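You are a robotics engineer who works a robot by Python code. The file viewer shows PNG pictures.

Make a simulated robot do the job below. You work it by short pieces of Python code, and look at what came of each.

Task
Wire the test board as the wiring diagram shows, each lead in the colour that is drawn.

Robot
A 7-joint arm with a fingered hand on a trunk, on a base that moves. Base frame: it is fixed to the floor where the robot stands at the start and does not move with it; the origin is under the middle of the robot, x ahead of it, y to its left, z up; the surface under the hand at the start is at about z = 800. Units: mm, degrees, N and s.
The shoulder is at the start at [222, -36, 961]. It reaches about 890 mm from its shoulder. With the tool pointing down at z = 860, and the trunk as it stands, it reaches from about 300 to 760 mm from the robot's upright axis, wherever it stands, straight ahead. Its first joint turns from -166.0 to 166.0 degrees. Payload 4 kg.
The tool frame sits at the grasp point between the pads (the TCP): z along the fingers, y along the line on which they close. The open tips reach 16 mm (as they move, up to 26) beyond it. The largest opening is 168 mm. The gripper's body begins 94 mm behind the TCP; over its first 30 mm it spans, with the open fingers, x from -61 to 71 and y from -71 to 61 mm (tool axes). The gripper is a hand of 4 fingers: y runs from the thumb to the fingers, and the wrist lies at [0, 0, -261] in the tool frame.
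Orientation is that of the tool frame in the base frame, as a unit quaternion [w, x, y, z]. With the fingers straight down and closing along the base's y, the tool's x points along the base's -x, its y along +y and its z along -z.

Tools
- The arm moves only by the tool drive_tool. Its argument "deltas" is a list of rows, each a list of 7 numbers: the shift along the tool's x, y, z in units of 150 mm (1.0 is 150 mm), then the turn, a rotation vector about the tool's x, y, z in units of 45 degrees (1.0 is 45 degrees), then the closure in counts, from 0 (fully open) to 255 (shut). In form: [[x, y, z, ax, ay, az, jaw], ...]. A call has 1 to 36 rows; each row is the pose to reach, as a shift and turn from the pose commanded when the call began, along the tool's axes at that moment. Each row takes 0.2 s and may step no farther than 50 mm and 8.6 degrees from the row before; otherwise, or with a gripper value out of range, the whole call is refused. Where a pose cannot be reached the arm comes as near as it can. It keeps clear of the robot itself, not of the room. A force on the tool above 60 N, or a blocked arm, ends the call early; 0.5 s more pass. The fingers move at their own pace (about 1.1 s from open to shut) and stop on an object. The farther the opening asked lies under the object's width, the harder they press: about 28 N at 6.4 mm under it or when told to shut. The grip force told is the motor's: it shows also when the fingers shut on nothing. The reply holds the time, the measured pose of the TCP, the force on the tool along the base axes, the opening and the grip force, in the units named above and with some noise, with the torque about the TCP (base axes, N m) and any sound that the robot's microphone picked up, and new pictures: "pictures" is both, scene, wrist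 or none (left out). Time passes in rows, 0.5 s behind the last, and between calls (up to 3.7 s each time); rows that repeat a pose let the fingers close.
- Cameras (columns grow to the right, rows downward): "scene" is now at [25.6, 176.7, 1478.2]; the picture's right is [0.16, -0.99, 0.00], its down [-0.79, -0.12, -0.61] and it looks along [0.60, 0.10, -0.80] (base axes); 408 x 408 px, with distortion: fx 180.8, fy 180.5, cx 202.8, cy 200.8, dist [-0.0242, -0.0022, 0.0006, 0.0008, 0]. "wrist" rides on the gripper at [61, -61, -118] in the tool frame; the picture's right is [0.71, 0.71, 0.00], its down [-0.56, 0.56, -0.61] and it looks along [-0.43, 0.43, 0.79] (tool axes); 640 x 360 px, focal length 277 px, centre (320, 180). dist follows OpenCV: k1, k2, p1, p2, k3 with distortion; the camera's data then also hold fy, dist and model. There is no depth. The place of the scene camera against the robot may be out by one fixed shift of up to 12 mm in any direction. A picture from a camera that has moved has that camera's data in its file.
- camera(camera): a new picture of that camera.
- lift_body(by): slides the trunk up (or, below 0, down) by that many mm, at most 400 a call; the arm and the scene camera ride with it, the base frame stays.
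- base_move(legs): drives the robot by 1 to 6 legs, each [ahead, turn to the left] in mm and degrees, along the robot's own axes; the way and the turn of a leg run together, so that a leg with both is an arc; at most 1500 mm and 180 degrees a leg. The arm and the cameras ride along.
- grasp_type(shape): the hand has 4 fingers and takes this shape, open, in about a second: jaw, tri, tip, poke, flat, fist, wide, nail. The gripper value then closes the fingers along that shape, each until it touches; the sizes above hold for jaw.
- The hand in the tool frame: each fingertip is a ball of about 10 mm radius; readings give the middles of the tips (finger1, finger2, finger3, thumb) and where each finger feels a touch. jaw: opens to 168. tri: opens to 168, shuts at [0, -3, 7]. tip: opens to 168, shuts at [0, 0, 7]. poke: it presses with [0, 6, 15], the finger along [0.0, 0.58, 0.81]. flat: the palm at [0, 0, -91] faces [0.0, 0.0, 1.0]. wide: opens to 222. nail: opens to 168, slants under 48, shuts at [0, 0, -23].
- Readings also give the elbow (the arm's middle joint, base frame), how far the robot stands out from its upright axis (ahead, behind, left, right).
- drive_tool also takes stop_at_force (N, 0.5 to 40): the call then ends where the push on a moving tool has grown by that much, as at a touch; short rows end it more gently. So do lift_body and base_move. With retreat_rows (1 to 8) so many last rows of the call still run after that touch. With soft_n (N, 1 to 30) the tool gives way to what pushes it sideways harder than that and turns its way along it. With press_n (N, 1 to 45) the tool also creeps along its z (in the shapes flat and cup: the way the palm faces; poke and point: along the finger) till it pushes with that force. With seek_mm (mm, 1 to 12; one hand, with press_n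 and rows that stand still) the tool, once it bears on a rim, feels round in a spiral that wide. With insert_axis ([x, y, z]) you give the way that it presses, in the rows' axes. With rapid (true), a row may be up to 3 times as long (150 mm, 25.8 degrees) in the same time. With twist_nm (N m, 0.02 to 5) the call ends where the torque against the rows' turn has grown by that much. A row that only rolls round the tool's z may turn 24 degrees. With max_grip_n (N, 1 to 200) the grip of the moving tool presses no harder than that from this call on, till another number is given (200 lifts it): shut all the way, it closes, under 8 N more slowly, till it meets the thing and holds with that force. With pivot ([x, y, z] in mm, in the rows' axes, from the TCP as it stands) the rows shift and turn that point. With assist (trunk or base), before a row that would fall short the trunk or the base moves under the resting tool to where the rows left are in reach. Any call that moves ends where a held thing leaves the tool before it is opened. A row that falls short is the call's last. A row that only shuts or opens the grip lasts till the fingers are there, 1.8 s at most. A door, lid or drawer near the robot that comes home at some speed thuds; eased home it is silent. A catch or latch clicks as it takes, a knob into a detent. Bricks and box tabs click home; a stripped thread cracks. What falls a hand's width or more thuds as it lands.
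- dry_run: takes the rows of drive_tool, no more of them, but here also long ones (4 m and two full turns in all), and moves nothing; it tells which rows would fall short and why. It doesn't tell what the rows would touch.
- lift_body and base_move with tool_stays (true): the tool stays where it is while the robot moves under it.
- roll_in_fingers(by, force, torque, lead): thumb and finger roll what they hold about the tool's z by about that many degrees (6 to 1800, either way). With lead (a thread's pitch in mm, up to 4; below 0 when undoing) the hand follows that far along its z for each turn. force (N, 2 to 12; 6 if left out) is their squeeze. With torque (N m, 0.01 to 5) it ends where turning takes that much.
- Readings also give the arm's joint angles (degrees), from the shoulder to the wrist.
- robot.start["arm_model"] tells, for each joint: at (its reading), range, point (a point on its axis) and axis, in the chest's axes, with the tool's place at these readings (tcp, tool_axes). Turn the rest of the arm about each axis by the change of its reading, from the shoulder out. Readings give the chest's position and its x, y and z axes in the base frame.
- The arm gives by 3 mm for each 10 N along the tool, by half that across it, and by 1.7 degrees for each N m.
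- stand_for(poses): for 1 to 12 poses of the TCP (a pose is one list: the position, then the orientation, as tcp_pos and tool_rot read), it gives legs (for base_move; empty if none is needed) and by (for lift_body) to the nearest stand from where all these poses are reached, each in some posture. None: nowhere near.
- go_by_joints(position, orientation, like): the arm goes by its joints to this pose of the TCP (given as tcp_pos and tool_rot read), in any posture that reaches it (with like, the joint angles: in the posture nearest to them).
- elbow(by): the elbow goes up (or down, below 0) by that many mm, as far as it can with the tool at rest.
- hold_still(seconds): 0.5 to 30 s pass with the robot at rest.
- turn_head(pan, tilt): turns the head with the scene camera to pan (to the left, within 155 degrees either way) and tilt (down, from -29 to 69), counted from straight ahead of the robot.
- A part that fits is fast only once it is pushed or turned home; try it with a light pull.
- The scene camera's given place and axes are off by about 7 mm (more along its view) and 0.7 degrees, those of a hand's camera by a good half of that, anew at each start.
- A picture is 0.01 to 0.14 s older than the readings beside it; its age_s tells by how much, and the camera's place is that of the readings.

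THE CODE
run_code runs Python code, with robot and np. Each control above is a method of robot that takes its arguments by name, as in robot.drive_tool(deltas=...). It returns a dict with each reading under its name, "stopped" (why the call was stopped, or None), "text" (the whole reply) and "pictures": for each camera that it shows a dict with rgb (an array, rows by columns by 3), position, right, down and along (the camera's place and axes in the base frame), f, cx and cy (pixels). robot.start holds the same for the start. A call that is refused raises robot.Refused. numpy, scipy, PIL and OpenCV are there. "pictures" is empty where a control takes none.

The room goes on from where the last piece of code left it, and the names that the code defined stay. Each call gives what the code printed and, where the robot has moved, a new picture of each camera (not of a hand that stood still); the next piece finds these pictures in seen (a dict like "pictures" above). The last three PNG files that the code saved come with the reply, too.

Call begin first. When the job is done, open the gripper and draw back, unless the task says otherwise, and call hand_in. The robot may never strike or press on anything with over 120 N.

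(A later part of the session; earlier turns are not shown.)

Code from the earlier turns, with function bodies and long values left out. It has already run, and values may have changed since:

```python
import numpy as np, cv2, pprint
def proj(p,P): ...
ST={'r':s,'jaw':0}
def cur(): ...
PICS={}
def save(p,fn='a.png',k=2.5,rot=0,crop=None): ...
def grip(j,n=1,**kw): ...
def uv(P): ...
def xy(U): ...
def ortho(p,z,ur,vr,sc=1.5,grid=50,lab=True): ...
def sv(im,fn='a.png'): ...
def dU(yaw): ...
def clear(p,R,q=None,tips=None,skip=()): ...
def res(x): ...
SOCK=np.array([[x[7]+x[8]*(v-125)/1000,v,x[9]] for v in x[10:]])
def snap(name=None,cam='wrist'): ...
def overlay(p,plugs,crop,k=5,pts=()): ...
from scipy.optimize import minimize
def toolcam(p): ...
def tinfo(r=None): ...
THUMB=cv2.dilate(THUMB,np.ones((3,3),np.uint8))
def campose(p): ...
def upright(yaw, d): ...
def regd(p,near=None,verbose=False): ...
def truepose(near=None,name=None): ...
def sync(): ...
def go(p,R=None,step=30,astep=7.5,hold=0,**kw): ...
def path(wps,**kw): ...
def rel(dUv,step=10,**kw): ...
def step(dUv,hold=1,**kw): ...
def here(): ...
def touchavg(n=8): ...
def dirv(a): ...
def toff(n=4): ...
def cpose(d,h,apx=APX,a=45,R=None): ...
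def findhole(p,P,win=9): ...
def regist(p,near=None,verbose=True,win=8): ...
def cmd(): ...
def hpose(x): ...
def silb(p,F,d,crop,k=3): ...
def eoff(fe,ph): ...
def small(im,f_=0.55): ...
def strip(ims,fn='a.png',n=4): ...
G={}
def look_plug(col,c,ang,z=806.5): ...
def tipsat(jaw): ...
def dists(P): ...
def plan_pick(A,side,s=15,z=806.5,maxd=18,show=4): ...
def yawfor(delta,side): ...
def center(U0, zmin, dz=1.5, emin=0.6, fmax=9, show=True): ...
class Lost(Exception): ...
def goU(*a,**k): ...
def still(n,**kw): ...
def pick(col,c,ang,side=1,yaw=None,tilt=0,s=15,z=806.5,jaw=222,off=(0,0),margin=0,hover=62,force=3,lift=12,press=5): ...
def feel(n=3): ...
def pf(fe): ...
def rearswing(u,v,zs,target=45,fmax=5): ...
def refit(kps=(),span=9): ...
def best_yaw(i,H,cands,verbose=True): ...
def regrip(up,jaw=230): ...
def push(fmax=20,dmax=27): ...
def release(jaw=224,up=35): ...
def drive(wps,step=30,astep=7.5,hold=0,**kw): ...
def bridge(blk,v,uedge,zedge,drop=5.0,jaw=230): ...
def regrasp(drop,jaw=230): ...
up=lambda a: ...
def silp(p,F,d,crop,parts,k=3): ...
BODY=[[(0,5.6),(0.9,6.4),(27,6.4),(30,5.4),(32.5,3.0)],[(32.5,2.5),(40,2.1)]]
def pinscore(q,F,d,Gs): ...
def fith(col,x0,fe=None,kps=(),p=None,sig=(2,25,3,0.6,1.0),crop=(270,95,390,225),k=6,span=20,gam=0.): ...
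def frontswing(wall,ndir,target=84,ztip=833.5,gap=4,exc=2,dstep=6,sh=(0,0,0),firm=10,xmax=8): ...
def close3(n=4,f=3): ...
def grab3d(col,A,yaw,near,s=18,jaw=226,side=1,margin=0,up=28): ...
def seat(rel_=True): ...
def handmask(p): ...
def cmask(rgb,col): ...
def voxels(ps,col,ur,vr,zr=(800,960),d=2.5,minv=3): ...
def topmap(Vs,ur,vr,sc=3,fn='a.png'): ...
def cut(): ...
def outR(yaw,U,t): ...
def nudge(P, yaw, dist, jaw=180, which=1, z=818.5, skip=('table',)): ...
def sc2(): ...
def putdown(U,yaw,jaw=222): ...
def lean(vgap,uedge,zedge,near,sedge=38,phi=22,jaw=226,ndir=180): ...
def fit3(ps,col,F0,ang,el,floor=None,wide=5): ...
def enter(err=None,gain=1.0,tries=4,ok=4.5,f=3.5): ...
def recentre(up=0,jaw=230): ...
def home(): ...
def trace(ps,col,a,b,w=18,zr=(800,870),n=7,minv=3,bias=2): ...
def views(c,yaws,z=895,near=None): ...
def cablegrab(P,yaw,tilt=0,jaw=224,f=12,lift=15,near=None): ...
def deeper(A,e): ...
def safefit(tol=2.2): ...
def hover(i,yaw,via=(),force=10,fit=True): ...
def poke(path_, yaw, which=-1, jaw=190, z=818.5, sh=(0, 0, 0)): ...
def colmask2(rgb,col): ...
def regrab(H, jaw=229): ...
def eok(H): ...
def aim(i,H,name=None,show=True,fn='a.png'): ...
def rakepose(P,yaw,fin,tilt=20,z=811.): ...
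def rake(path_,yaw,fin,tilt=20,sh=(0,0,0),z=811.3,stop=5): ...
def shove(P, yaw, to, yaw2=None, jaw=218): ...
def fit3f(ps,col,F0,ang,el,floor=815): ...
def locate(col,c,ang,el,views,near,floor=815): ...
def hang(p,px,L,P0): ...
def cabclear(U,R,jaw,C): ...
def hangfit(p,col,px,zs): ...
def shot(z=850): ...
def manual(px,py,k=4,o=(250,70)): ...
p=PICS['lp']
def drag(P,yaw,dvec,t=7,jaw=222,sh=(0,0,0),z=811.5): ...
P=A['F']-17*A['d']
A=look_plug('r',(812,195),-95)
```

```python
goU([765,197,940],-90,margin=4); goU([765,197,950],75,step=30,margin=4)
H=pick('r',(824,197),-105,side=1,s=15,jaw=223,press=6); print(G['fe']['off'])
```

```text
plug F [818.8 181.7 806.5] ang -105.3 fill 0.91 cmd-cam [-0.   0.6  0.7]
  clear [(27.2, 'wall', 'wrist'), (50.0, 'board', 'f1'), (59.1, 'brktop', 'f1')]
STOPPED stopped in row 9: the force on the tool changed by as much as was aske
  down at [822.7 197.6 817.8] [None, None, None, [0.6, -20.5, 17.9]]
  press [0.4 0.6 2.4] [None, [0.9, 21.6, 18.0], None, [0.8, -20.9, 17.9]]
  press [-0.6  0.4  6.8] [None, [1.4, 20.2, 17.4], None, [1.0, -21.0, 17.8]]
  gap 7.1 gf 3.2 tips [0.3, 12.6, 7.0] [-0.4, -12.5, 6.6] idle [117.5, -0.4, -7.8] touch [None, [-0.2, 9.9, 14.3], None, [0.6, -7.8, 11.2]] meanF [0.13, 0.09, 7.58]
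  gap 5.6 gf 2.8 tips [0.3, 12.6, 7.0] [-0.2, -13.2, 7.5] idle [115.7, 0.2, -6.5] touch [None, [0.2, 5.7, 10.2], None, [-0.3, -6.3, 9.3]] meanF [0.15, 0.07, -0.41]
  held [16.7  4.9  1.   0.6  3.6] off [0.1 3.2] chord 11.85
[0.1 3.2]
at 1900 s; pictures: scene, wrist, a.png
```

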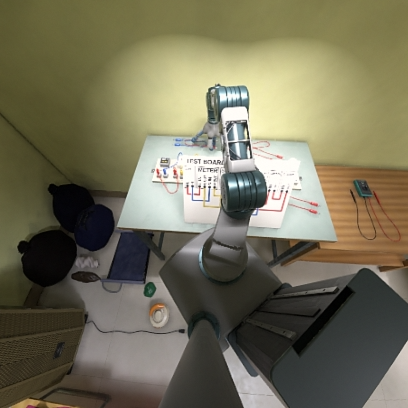

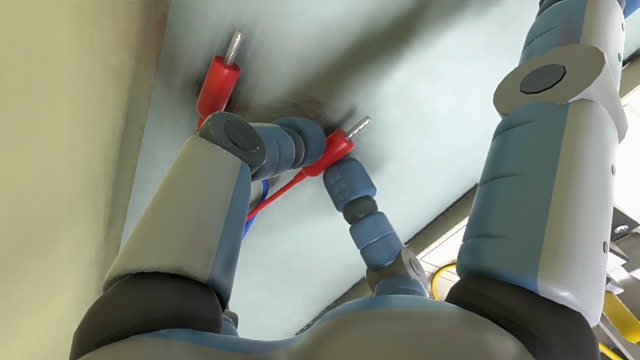

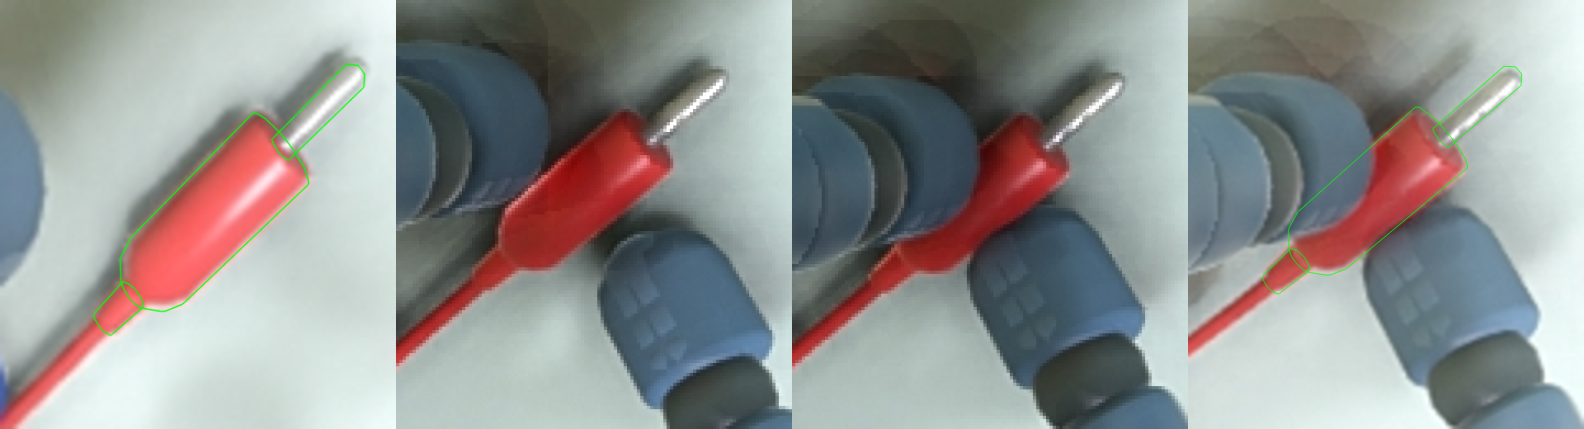

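```python
ims=[]
for U,y in [([805,140,850],72),([770,70,872],62),([720,10,885],55),([670,-45,888],53)]:
    r=goU(U,y,step=8,astep=3,hold=1,margin=4); fe=feel(1); print(U,uv(r['force']),pf(fe)); ims.append(cut())
    if fe is None or fe['off'][1]>4.2: break
strip(ims); save(snap(cam='scene'),'b.png',k=8,crop=(160,120,290,190))
```

```text
[805, 140, 850] [ 0.5 -0.3 -0.3] off [0.1 2.9] y 0.1 chord 11.2 dist 25.8 zc 7.2
[770, 70, 872] [-0.5  1.1  0.4] off [0. 3.] y 0.5 chord 12.1 dist 25.8 zc 7.2
[720, 10, 885] [ 0.6 -0.2  0.2] off [0.3 2.5] y 0.2 chord 9.5 dist 25.8 zc 7.2
[670, -45, 888] [0.2 1.1 0.5] off [-0.1  3.5] y 0.2 chord 11.6 dist 25.8 zc 7.2
at 1909 s; pictures: scene, wrist, a.png, b.png
```

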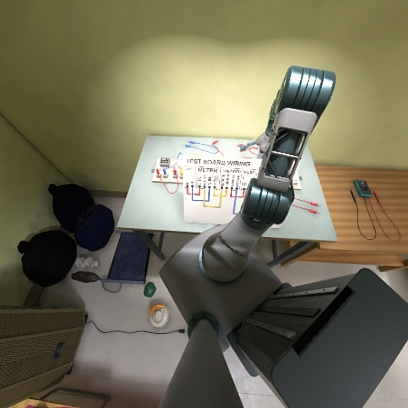

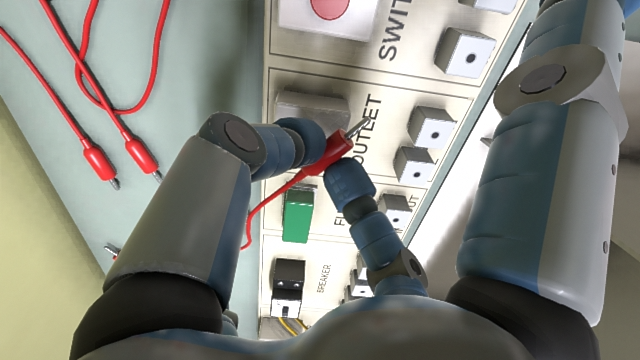

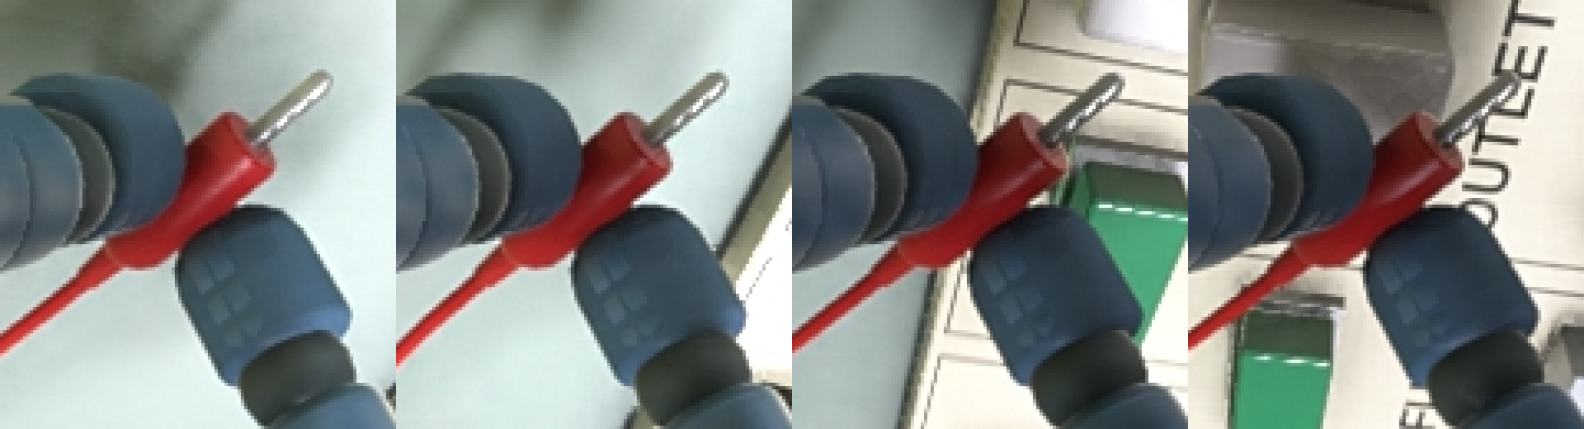

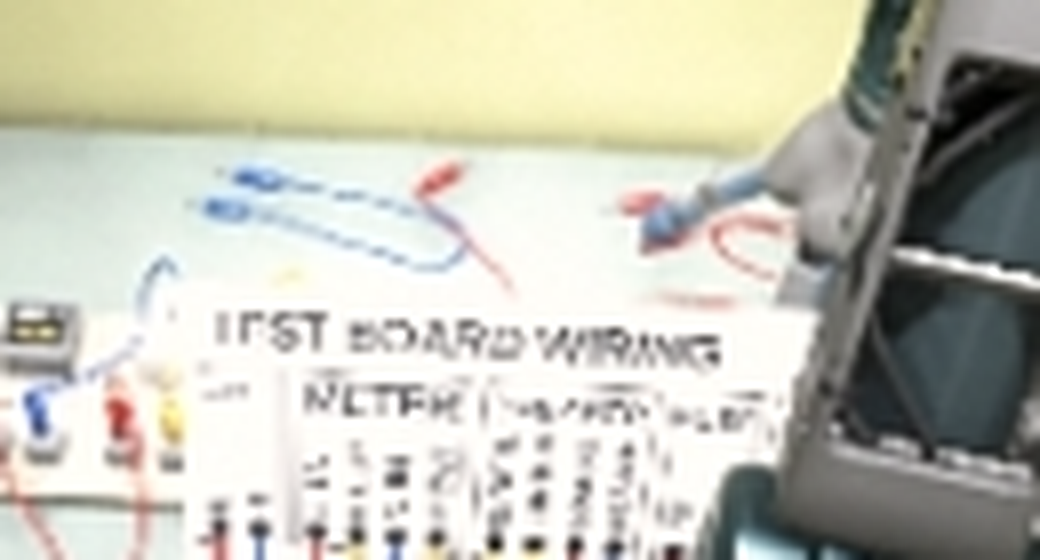

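```python
ims=[]
for U,y in [([645,-80,900],54),([618,-120,910],55)]:
    r=goU(U,y,step=6,astep=3,hold=1,margin=4); fe=feel(1); print(U,uv(r['force']),pf(fe)); ims.append(cut())
    if fe is None or fe['off'][1]>4.2: break
strip(ims); save(snap(cam='scene'),'b.png',k=8,crop=(160,120,290,190))
```

```text
[645, -80, 900] [-0.9  0.2 -0.7] off [0.1 3.3] y 0.4 chord 11.0 dist 25.8 zc 7.2
[618, -120, 910] [ 1.2 -0.3 -0.3] off [0.1 3.5] y 1.0 chord 11.4 dist 25.8 zc 7.2
at 1914 s; pictures: scene, wrist, a.png, b.png
```

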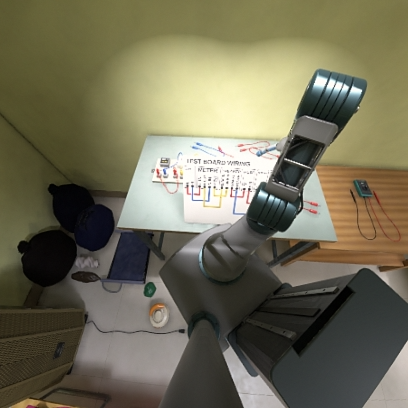

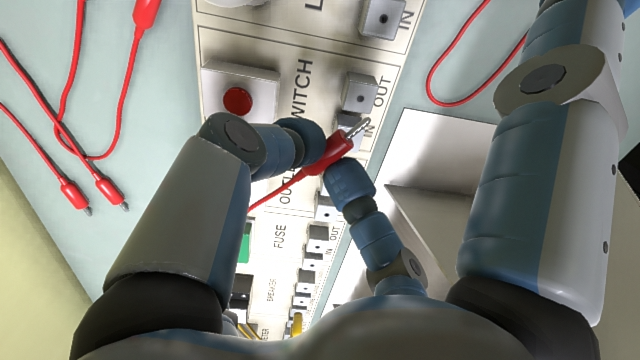

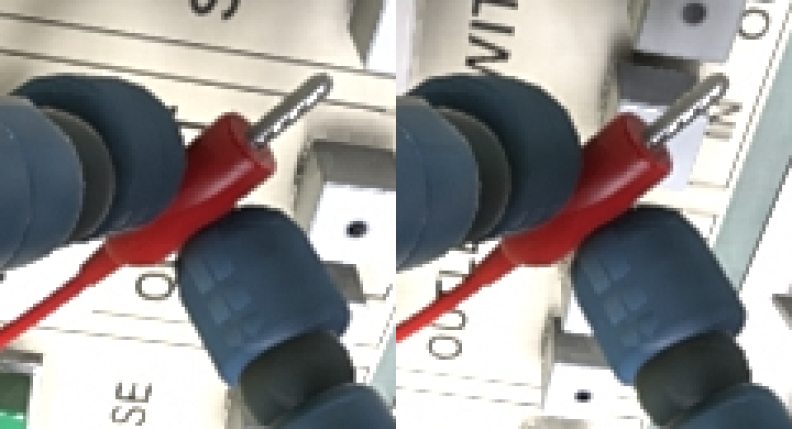

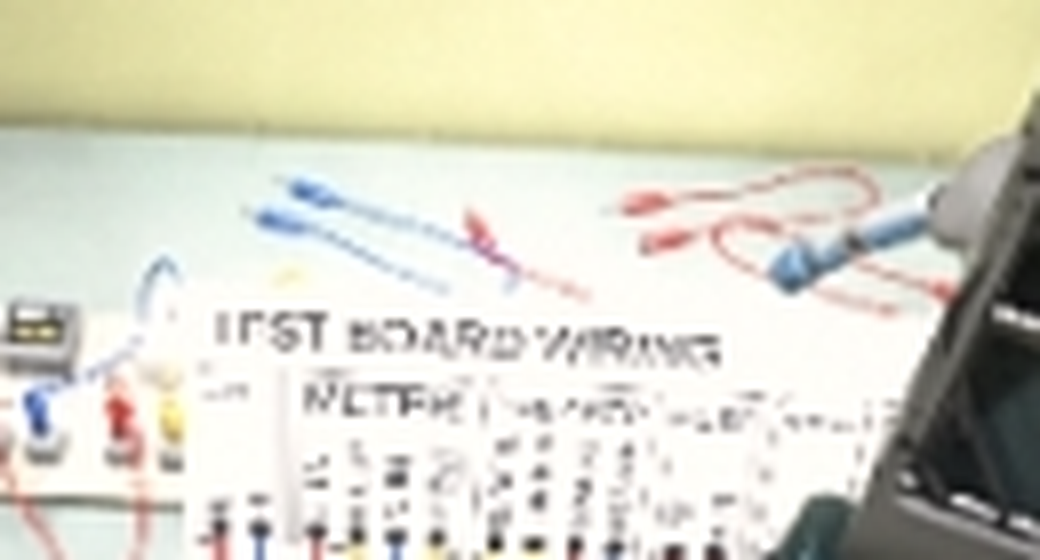

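```python
ims=[]
for U,y in [([670,-50,905],50),([720,10,895],25),([735,52,890],0),([660,54,880],0)]:
    r=goU(U,y,step=8,astep=3,hold=1,margin=4); fe=feel(1); print(U,uv(r['force']),pf(fe)); ims.append(snap()['rgb'])
    if fe is None or fe['off'][1]>4.4: break
sv(np.vstack([np.hstack(ims[:2]),np.hstack(ims[-2:])]),'a.png'); save(snap(cam='scene'),'b.png',k=8,crop=(160,120,290,190)); H=refit()
```

```text
[670, -50, 905] [-0.1 -1.1 -0.3] off [-0.2  3.5] y 0.5 chord 10.1 dist 25.8 zc 7.2
[720, 10, 895] [ 0.1  0.6 -0.5] off [0.2 3. ] y 0.9 chord 11.7 dist 25.8 zc 7.2
[735, 52, 890] [-0.2  0.5 -0.3] off [0.1 3.6] y 0.4 chord 10.3 dist 25.8 zc 7.2
[660, 54, 880] [ 0.4 -1.2  0.8] off [-0.1  3.3] y 0.6 chord 10.8 dist 25.8 zc 7.2
  refit [16.  -0.2  0.3  0.8  4.3] tip [32.   1.  11.1] off [-0.1  3.1] y 0.6 chord 10.3 dist 25.8 zc 7.2
at 1924 s; pictures: scene, wrist, a.png, b.png
```

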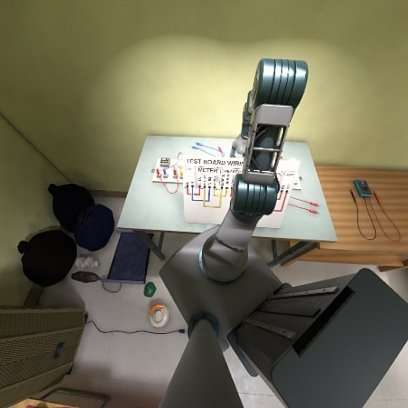

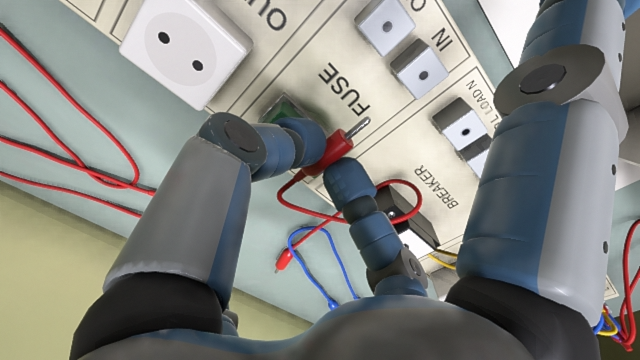

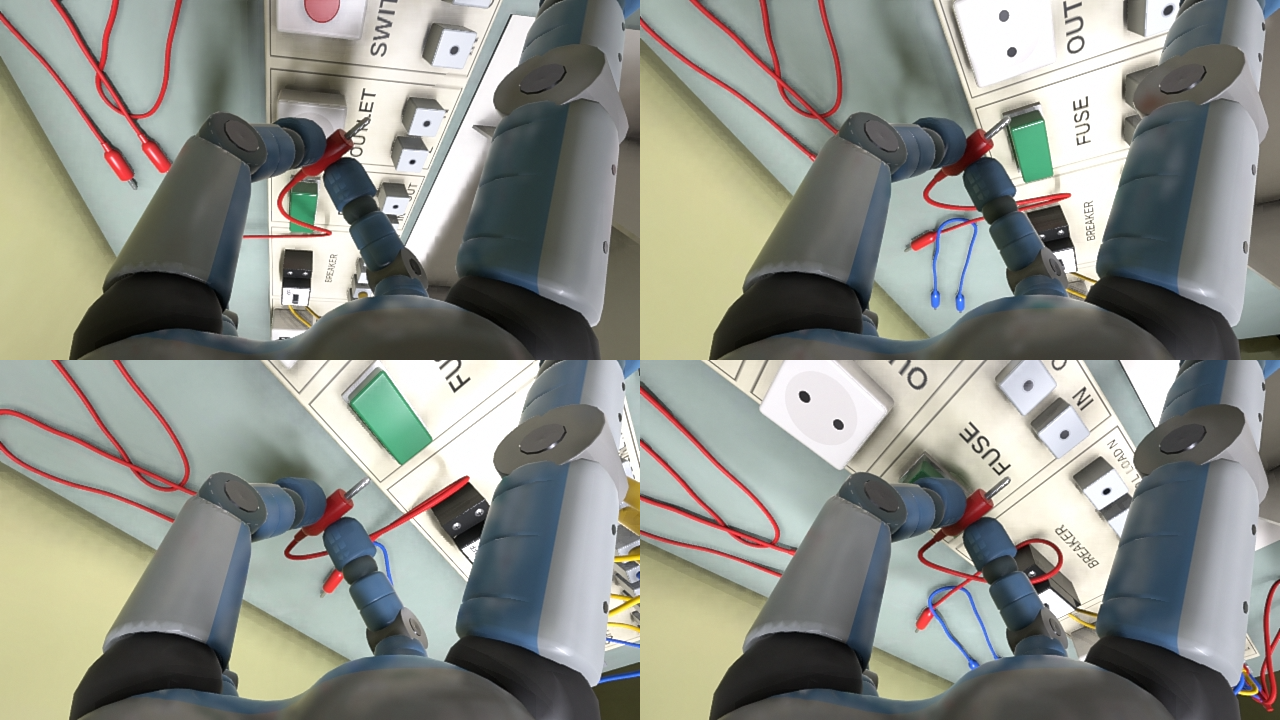

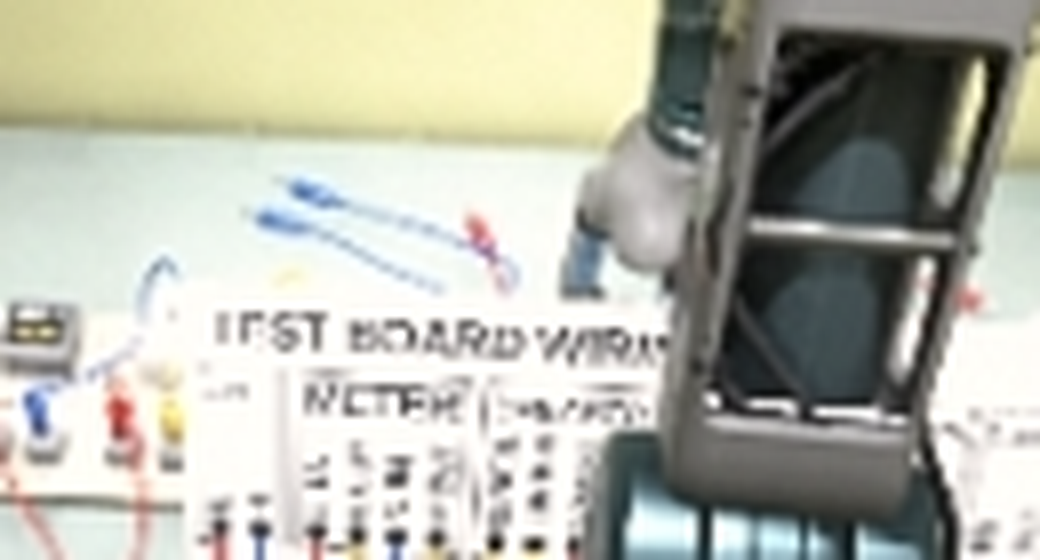

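```python
ims=[]
for U,y in [([660,-10,900],30),([645,-85,915],45),([665,-100,925],-10),([700,-40,915],-20),([700,25,900],-15),([655,54,882],0)]:
    r=goU(U,y,step=8,astep=3,hold=1,margin=4); fe=feel(1); print(U,uv(r['force']),pf(fe)); ims.append(snap()['rgb'])
    if fe is None or fe['off'][1]>4.4: break
sv(np.vstack([np.hstack(ims[:2]),np.hstack(ims[2:4]),np.hstack(ims[-2:])]),'a.png'); save(snap(cam='scene'),'b.png',k=8,crop=(160,120,290,190)); H=refit()
```

```text
[660, -10, 900] [-0.2 -0.6  0.2] off [0.7 2.4] y 0.5 chord 11.2 dist 25.8 zc 7.2
[645, -85, 915] [ 0.3  0.6 -0.8] off [-0.4  3.2] y 0.6 chord 10.3 dist 25.8 zc 7.2
[665, -100, 925] [ 0.5  0.5 -0.4] off [0.1 3.2] y 0.9 chord 11.7 dist 24.2 zc 7.2
[700, -40, 915] [-0.5 -0.7 -0.5] off [0.1 3.3] y 0.2 chord 10.5 dist 24.2 zc 7.2
[700, 25, 900] [-0.5 -0.9  0.4] off [-0.2  2.9] y 0.6 chord 9.8 dist 24.2 zc 7.2
[655, 54, 882] [ 0.   0.  -0.4] off [0.1 3.2] y 0.4 chord 10.2 dist 24.2 zc 7.2
  refit [16.   0.4  1.7  1.   5. ] tip [31.9  1.9 12.1] off [0.  3.4] y 0.6 chord 10.4 dist 24.2 zc 7.2
at 1940 s; pictures: scene, wrist, a.png, b.png
```

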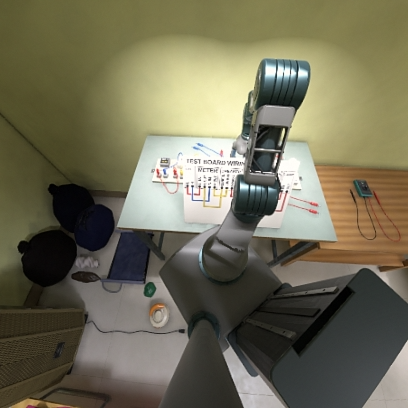

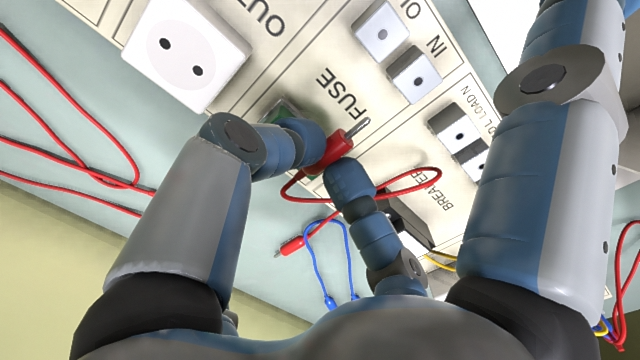

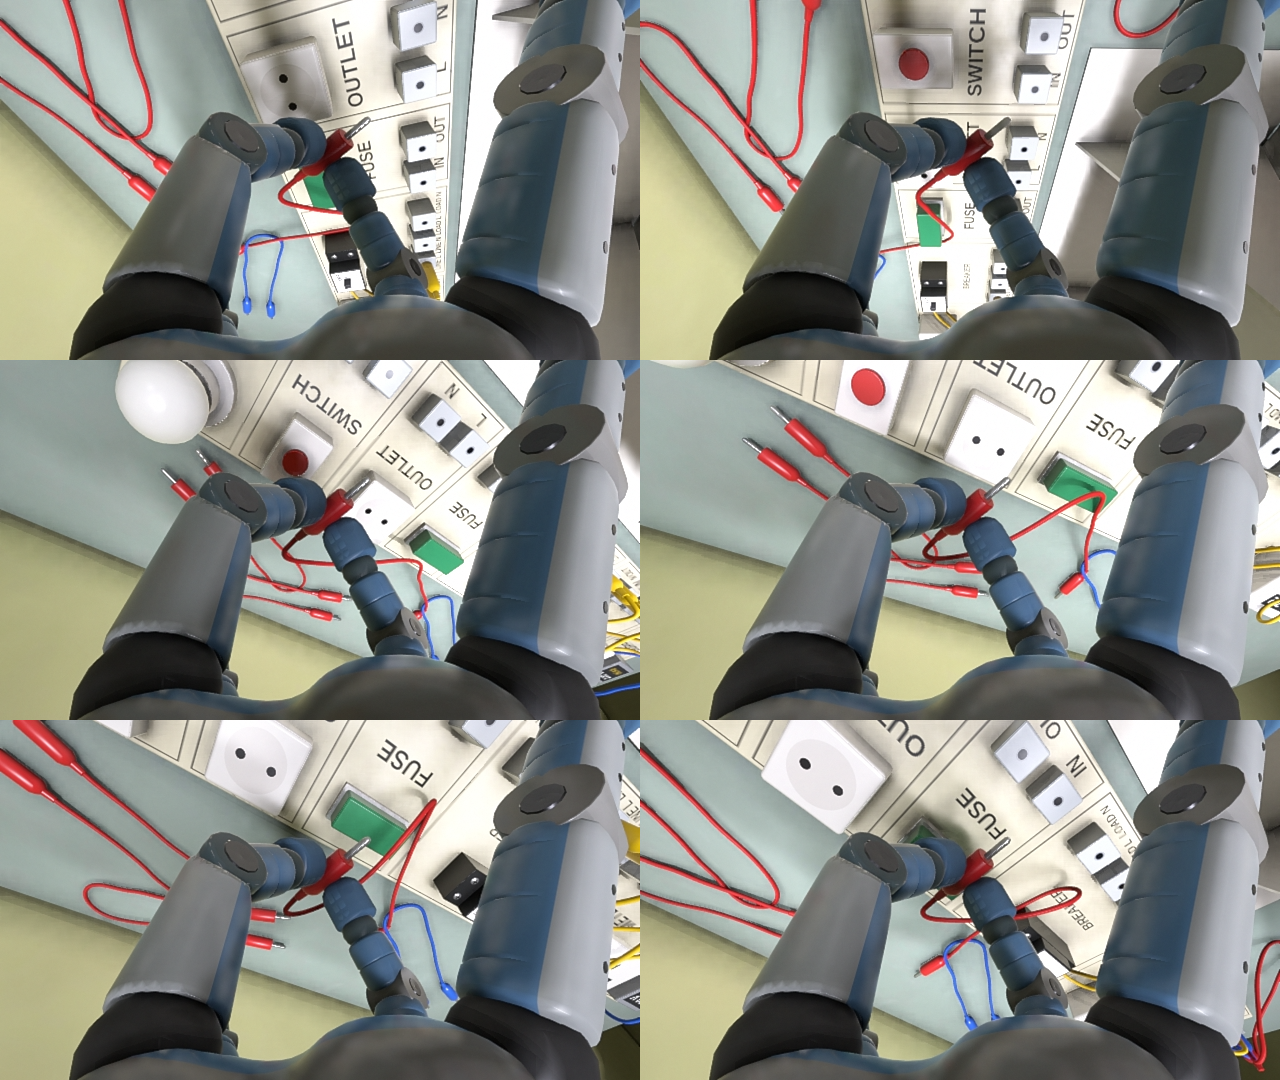

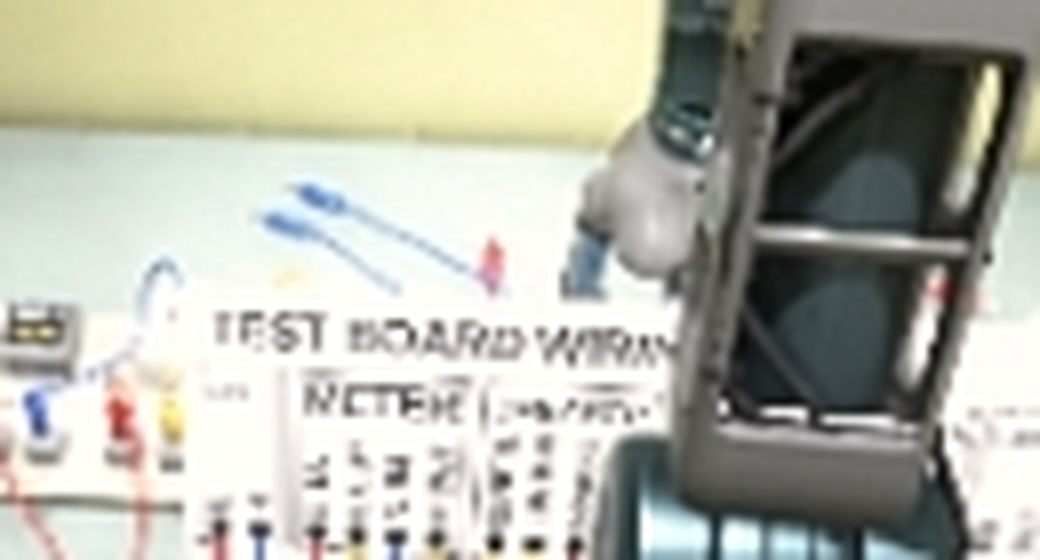

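```python
def lean2(vgap,uedge,zedge,near,sedge=37,phi=22,jaw=231,ndir=180):
    H,sd=G['H'],G['side']; R=dU(yawfor(ndir,sd)); n=dirv(ndir); du=sedge-H['x'][0]
    E=np.array([uedge,vgap,0.]); U=E+du*n-uv(R[:,1])*H['x'][3]; U[2]=zedge+34
    goU(U,R,step=10,hold=1,margin=3)
    t,_,p=truepose(near); sh=(here()[0]-t)*[1,1,0] if 'off' in p else np.zeros(3); U=U+sh; G['sh']=sh; G['E']=np.array([uedge,vgap,zedge]); G['sedge']=sedge
    e=abs(H['x'][4]); zc=zedge+2.3+6.9+e; ze=zc-du*np.tan(np.radians(phi))
    goU([U[0],U[1],zc+3],R,margin=0,step=8); log=[]
    for z in np.linspace(zc,ze,5):
        r=path([([U[0],U[1],z],R)],hold=2); F=uv(r.get('mean force') or r['force']); log.append(round(float(F[2]),1))
        if r['stopped'] or F[2]>3.5: break
    im0=cut(); print('  lean shift',sh,'z',round(z,1),log,pf(feel(1)))
    ST['blend']=False; grip(240,n=2); grip(jaw,n=2); G['ims']=[im0,cut()]; tinfo(); ST['blend']=True
def leanfit(near,floor=815,ndir=180,el0=28):
    # one view: the tip stands on the floor
    p=regd(snap(),near); col=G['col']; q=toolcam(p); crop=(270,95,390,225); sl=np.s_[crop[1]:crop[3],crop[0]:crop[2]]
    ty=ST['r']['fingertips'][3][1]; s2=proj(q,[0,ty,7.])[0]-proj(q,[0,-12.5,7.])[0]
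    TM=cv2.dilate(cv2.warpAffine(THUMB,np.float32([[1,0,round(s2[0])],[0,1,round(s2[1])]]),(640,360)).astype(np.float32),np.ones((3,3))); M=colmask2(p['rgb'],col)
    if col!='b': TM=TM*(1-M)
    W=((2*M-1)*(1-TM))[sl]; f3=cv2.GaussianBlur(p['rgb'].astype(np.float32),(0,0),0.7); Gs=[np.gradient(f3.mean(2)),np.gradient(np.clip(f3[...,0]-f3[...,2],-2,28))]
    E=G['E']; T0=E+(G['sedge']+14)*np.cos(np.radians(el0))*dirv(ndir)
    def pose(x):
        a,e=np.radians(x[2]*3),np.radians(x[3]*3); d=np.array([np.cos(a)*np.cos(e),np.sin(a)*np.cos(e),-np.sin(e)]); return np.array([x[0],x[1],floor+2+x[4]])-14*d,d
    def cost(x):
        F,d=pose(x); n_=dirv(ndir); t=((F-E)@n_)/(d@n_); ze=(F-t*d)[2]-E[2]-3.3/np.sqrt(1-d[2]**2)
        return -(silp(p,xy(F),xy(d),crop,BODY)*W).sum()-2.5*pinscore(p,xy(F),xy(d),Gs)+3*x[4]**2+2*ze**2
    st=sorted(([T0[0]+i,T0[1]+j,(ndir+a)/3,el0/3,0] for i in (-6,-3,0,3) for j in (-9,-6,-3,0,3,6,9) for a in (-16,-8,0,8,16)),key=cost)[:3]
    rs=[minimize(cost,x0,method='Nelder-Mead',options=dict(initial_simplex=np.vstack([x0,np.array(x0)+1.3*np.eye(5)]),xatol=0.05,fatol=0.1)) for x0 in st]; x=min(rs,key=lambda r:r.fun).x
    F,d=pose(x); t,_=campose(p); A=dict(F=F,d=d,ang=x[2]*3,el=x[3]*3,im=overlay(p,[(xy(F),xy(d))],crop,k=6),sh=(here()[0]-uv(t)))
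    print('  F',F,'ang',round(A['ang'],1),'el',round(A['el'],1),'tip',F+16*d,'relief',F-40*d,'cmd-true',A['sh']); return A
lean2(54,667,838,10); A=leanfit(10); strip(G['ims']+[A['im']])
```

```text
lean shift [ 0.3 -1.7 -0. ] z 843.7 [0.5, 0.6, 0.3, 0.3, 3.5] off [-1.6  2.2] y -0.1 chord 9.7 dist 25.0 zc 6.9
  gap 15.6 gf 0.1 tips [0.6, 16.7, 6.3] [-0.8, -17.3, 6.5] idle [119.2, -0.4, -8.2] touch None meanF [0.23, 0.24, 0.19]
  F [633.5  52.4 825.1] ang 176.7 el 27.0 tip [619.3  53.2 817.8] relief [669.1  50.3 843.2] cmd-true [-0.3 -1.3  0.3]
at 1947 s; pictures: scene, wrist, a.png
```

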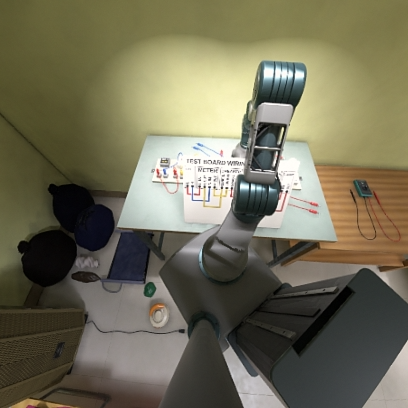

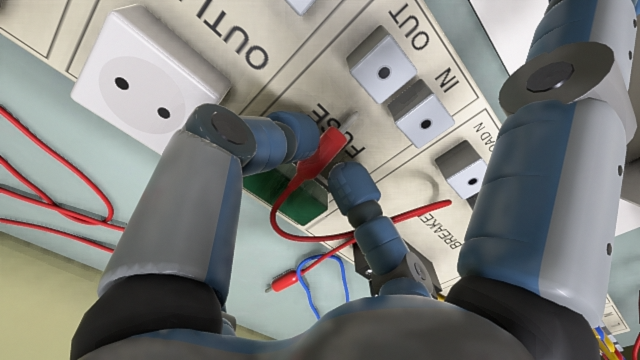

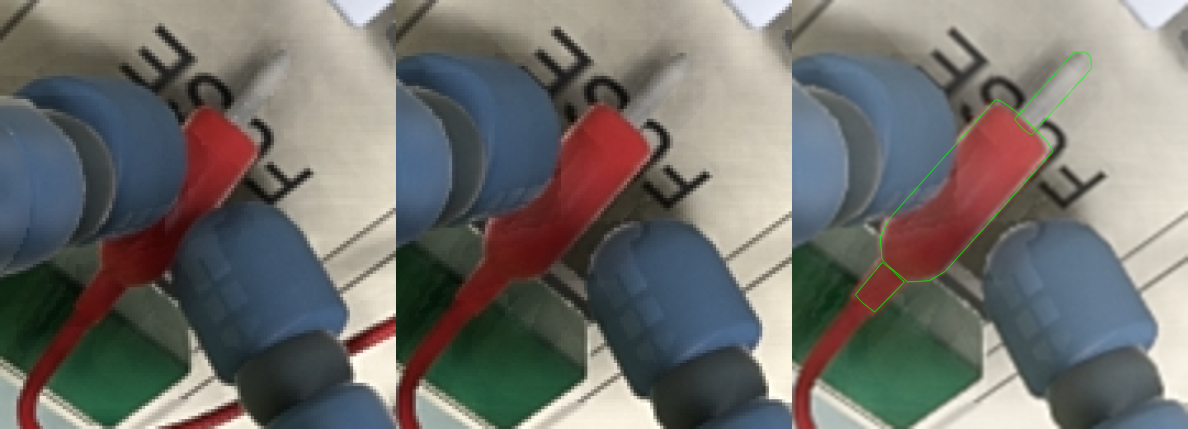

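```python
def regrab2(A,s=18,dp=0.6):
    R=cmd()[1]; B=deeper(A,dp); U=B['F']-s*B['d']+[0,0,6.9]+A['sh']*[1,1,0.5]; print('  move',U-here()[0],clear(xy(U),R,tips=tipsat(231))[:2])
    ST['blend']=False; r=path([(U,R)],step=1.5,hold=1,stop_at_force=3); im0=cut(); close3(); ST['blend']=True; fe=feel(3)
    if fe is None: strip([im0,cut()]); raise Lost('no grasp')
    dt=R.T@xy(A['d']); x=[s,np.degrees(np.arctan2(dt[2],dt[0])),0,0,0]
    H=fith(G['col'],x,fe,span=6,sig=(3,8,5,0.6,1.5),gam=0.); print('  grabbed',pf(fe),H['x']); G['H']=H; strip([im0,H['im']]); return H
H=regrab2(A); print(eok(H))
```

```text
move [ 3.2 -1.2 -3.9] [(5.5, 'fuse', 'f1'), (7.8, 'board', 'f1')]
  grabbed off [-0.4 -0.5] y 1.0 chord 12.1 dist 28.1 zc 7.4 [17.3 27.4  2.4  1.3 -2.6]
True
at 1952 s; pictures: scene, wrist, a.png
```

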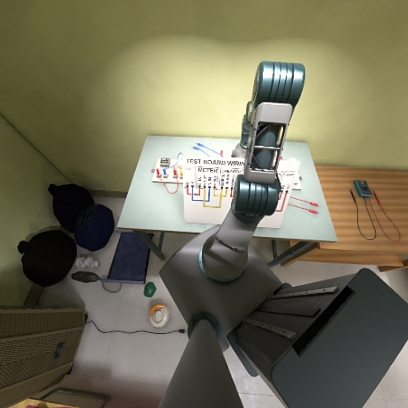

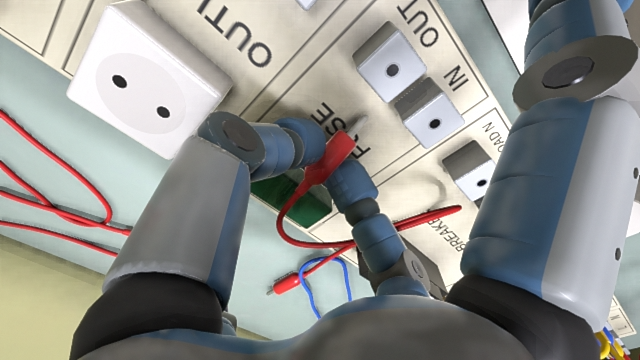

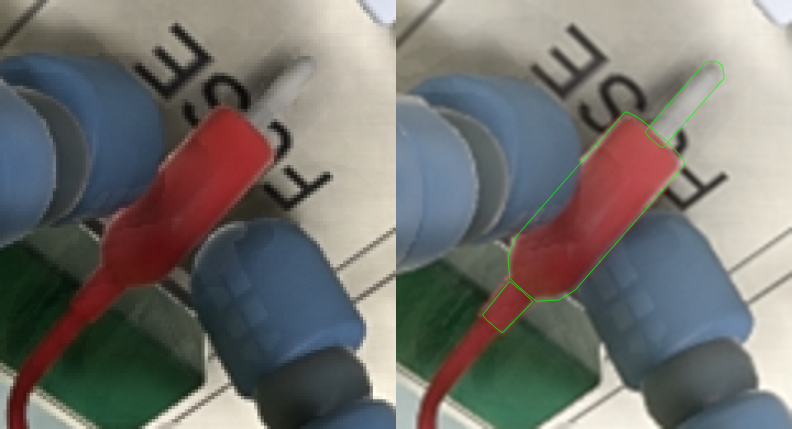

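```python
rel([0,0,22],step=6,hold=1); H=refit()
H=frontswing((SOCK[10,0]+11.2,SOCK[10,1]),180,target=85,ztip=831.5,gap=3)
o=best_yaw(8,G['H'],[-70,-60,-50,-40,40,50,60,70])
```

```text
refit [17.3 27.3  2.4  1.4 -2.4] tip [30.7  2.7 20. ] off [ 0.1 -0.5] y 1.0 chord 11.9 dist 28.1 zc 7.4
  swing a33+0:28 s17 e-2 F0.3 | a39+0:31 s17 e-2 F0.7 | a45+0:38 s17 e-1 F1.2 | a51+0:46 s17 e-1 F0.6 | a57+0:53 s17 e-1 F0.4 | a63+0:58 s17 e-1 F1.0 | a69+0:65 s17 e-0 F0.5 | a75+0:71 s17 e-0 F1.0 | a81+0:76 s17 e0 F0.7 | a85+0:78 s16 e-0 F1.2 | a85+1:80 s16 e0 F1.1 | a85+3:86 s16 e0 F1.1
  refit [14.8 84.2 -1.   0.9 -0.7] tip [ 3.8  0.4 37.5] off [-0.1 -0.3] y 0.3 chord 11.8 dist 25.7 zc 6.7
   (-70, (-8.1, 'card', 'cam'), -28, np.float64(0.3))
   (-60, (-14.0, 'card', 'cam'), -34, np.float64(0.0))
   (-50, (-17.6, 'card', 'cam'), -41, np.float64(0.0))
   (-40, (-18.8, 'card', 'cam'), -48, np.float64(0.3))
   (40, (5.8, 'plugs', 'f1'), -116, np.float64(0.4))
   (50, (9.3, 'plugs', 'f1'), -125, np.float64(0.3))
   (60, (12.3, 'plugs', 'f1'), -133, np.float64(0.2))
   (70, (14.8, 'plugs', 'f1'), -142, np.float64(0.0))
at 1976 s; pictures: scene, wrist, a.png
```

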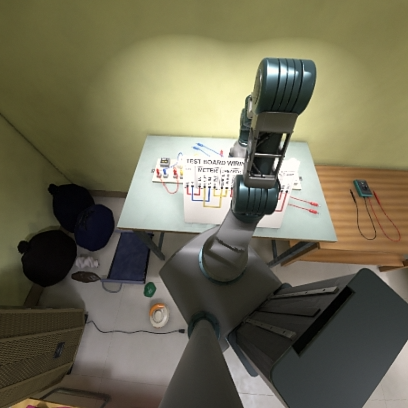

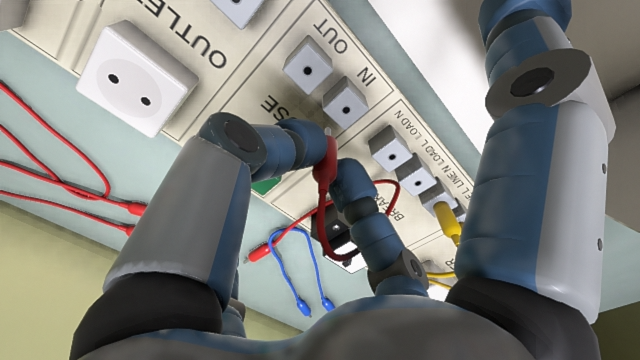

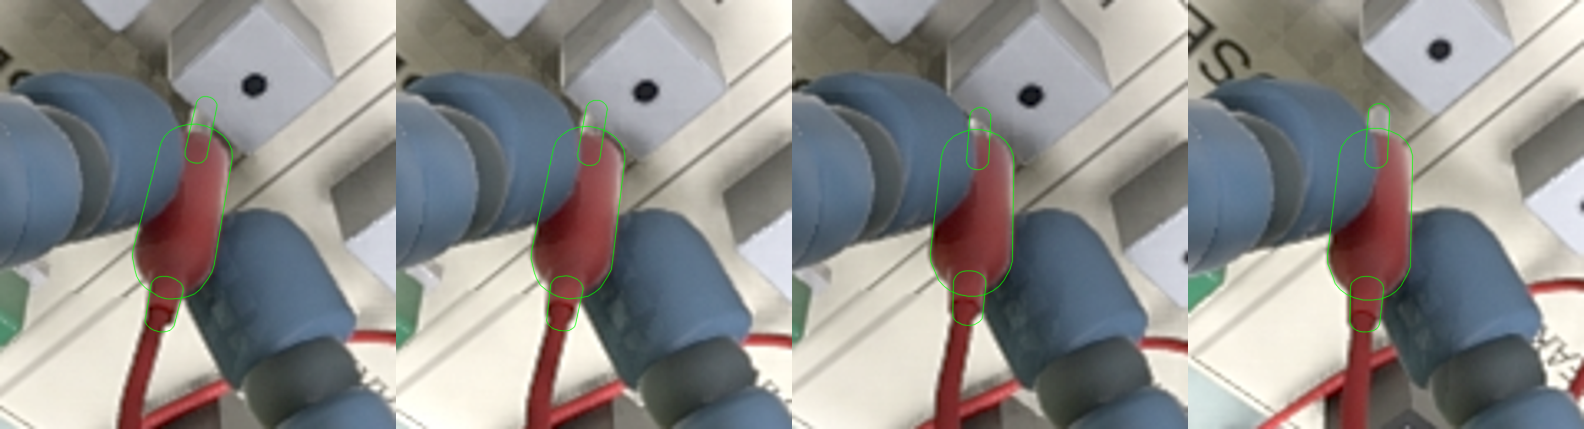

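```python
err=hover(8,50,via=[([620,85,905],10),([610,140,908],50)],force=10,fit=True); save(snap(),'b.png',k=2)
```

```text
holes [(9, [-0.2, 0.6])]
  tip - hole [ 0.9 -0.2 11.3] plug dir [ -0.4  -1.2 -57.3]
  holes [(9, [1.5, 0.0])]
  tip - hole [-0.2  1.   5.6] plug dir [ -0.5  -1.2 -57.3]
  x [14.9 83.6 -1.6  1.1 -0.3]
at 1983 s; pictures: scene, wrist, a.png, b.png
```

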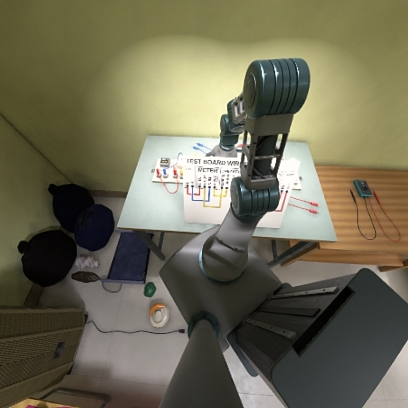

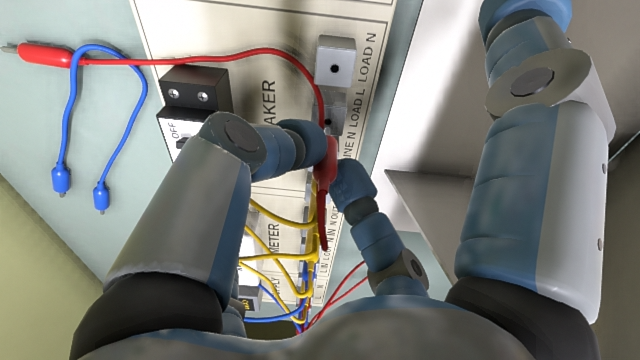

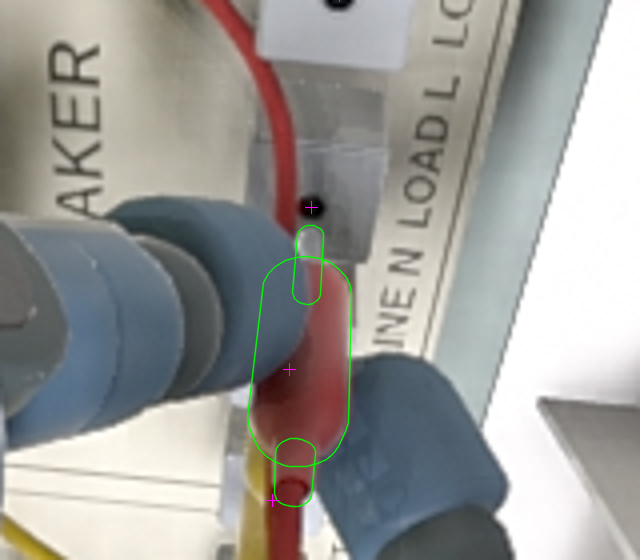

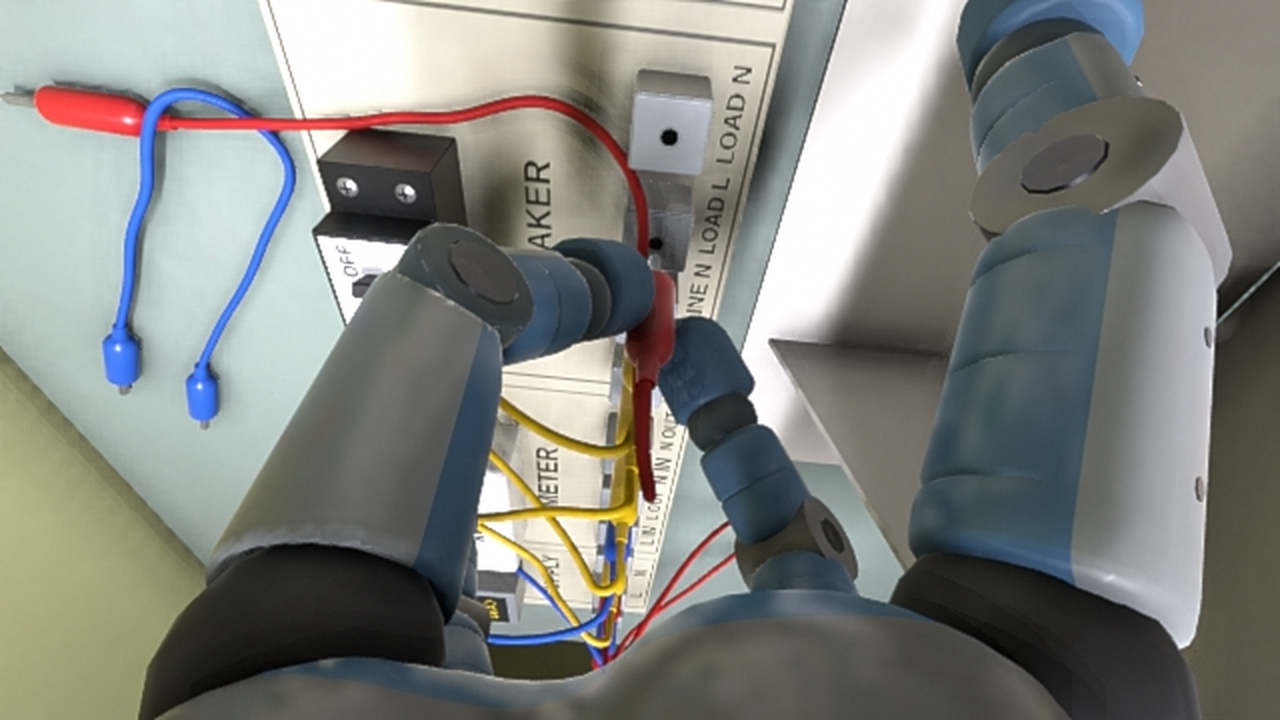

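```python
H=G['H']; ims=[]
def tipto(P,yaw,**kw):
    R=upright(yaw,G['H']['d']); return goU(np.array(P,float)-uv(R@G['H']['tip']),R,**kw)
tipto([600,154,852],50,step=5,margin=1); tipto([636,150,852],35,step=5,astep=3,margin=1,hold=1); ims.append(snap()['rgb'])
tipto([636,150,826],35,step=4,margin=1,hold=2); ims.append(snap()['rgb'])
tipto([622,152,828],35,step=4,margin=0,hold=1); tipto([621,152,846],38,step=4,margin=0,hold=1); ims.append(snap()['rgb'])
tipto(SOCK[8]+[0,0,6],40,step=3,margin=0,hold=1); ims.append(snap()['rgb'])
sv(np.vstack([np.hstack(ims[:2]),np.hstack(ims[-2:])]),'b.png'); err=aim(8,G['H']); print(pf(feel(1)))
```

```text
Traceback (most recent call last):
  File "code246", line 6, in <module>
    tipto([622,152,828],35,step=4,margin=0,hold=1); tipto([621,152,846],38,step=4,margin=0,hold=1); ims.append(snap()['rgb'])
    ~~~~~^^^^^^^^^^^^^^^^^^^^^^^^^^^^^^^^^^^^^^^^^
  File "code246", line 3, in tipto
    R=upright(yaw,G['H']['d']); return goU(np.array(P,float)-uv(R@G['H']['tip']),R,**kw)
                                       ~~~^^^^^^^^^^^^^^^^^^^^^^^^^^^^^^^^^^^^^^^^^^^^^^
  File "code65", line 4, in goU
    r=_goU0(*a,**k)
  File "code15", line 63, in goU
    if d<margin or e>3: raise RuntimeError(f'unsafe {w[:3]} ik {e}')
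                        ^^^^^^^^^^^^^^^^^^^^^^^^^^^^^^^^^^^^^^^^^^^^
RuntimeError: unsafe [(-3.2, 'plugs', 'f1'), (0.1, 'brktop', 'f2'), (9.5, 'socks', 'f1')] ik 0.024090831517058243
at 1988 s; pictures: scene, wrist
```

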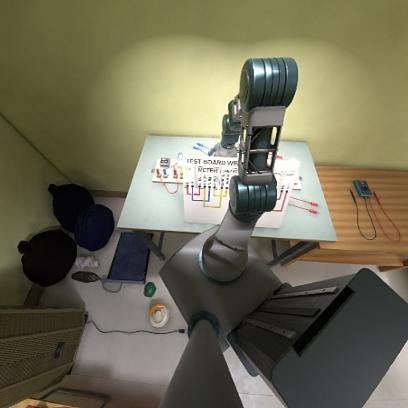

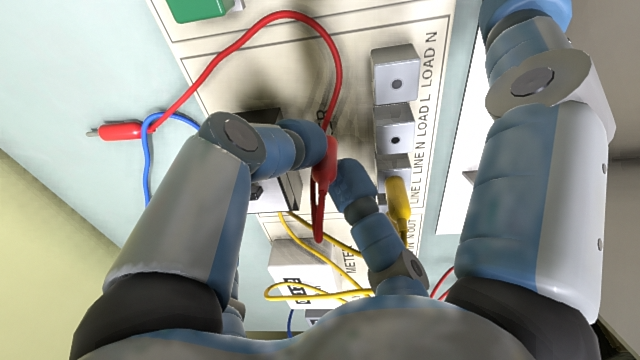

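```python
ims=[]
tipto([632,148,835],38,step=3,margin=0); tipto([620,150,845],42,step=3,margin=0,hold=1); ims.append(snap()['rgb'])
tipto(SOCK[8]+[0,0,5.5],45,step=3,margin=0,hold=1); ims.append(snap()['rgb'])
sv(np.vstack(ims),'b.png'); err=aim(8,G['H']); print(pf(feel(1)))
```

```text
holes [(8, [1.0, 2.1]), (9, [1.0, 2.1])]
  tip - hole [0.9 1.5 4.8] plug dir [ -0.1  -0.1 -57.3]
off [-0.2 -0.5] y 1.1 chord 12.7 dist 26.1 zc 6.5
at 1993 s; pictures: scene, wrist, b.png, a.png
```

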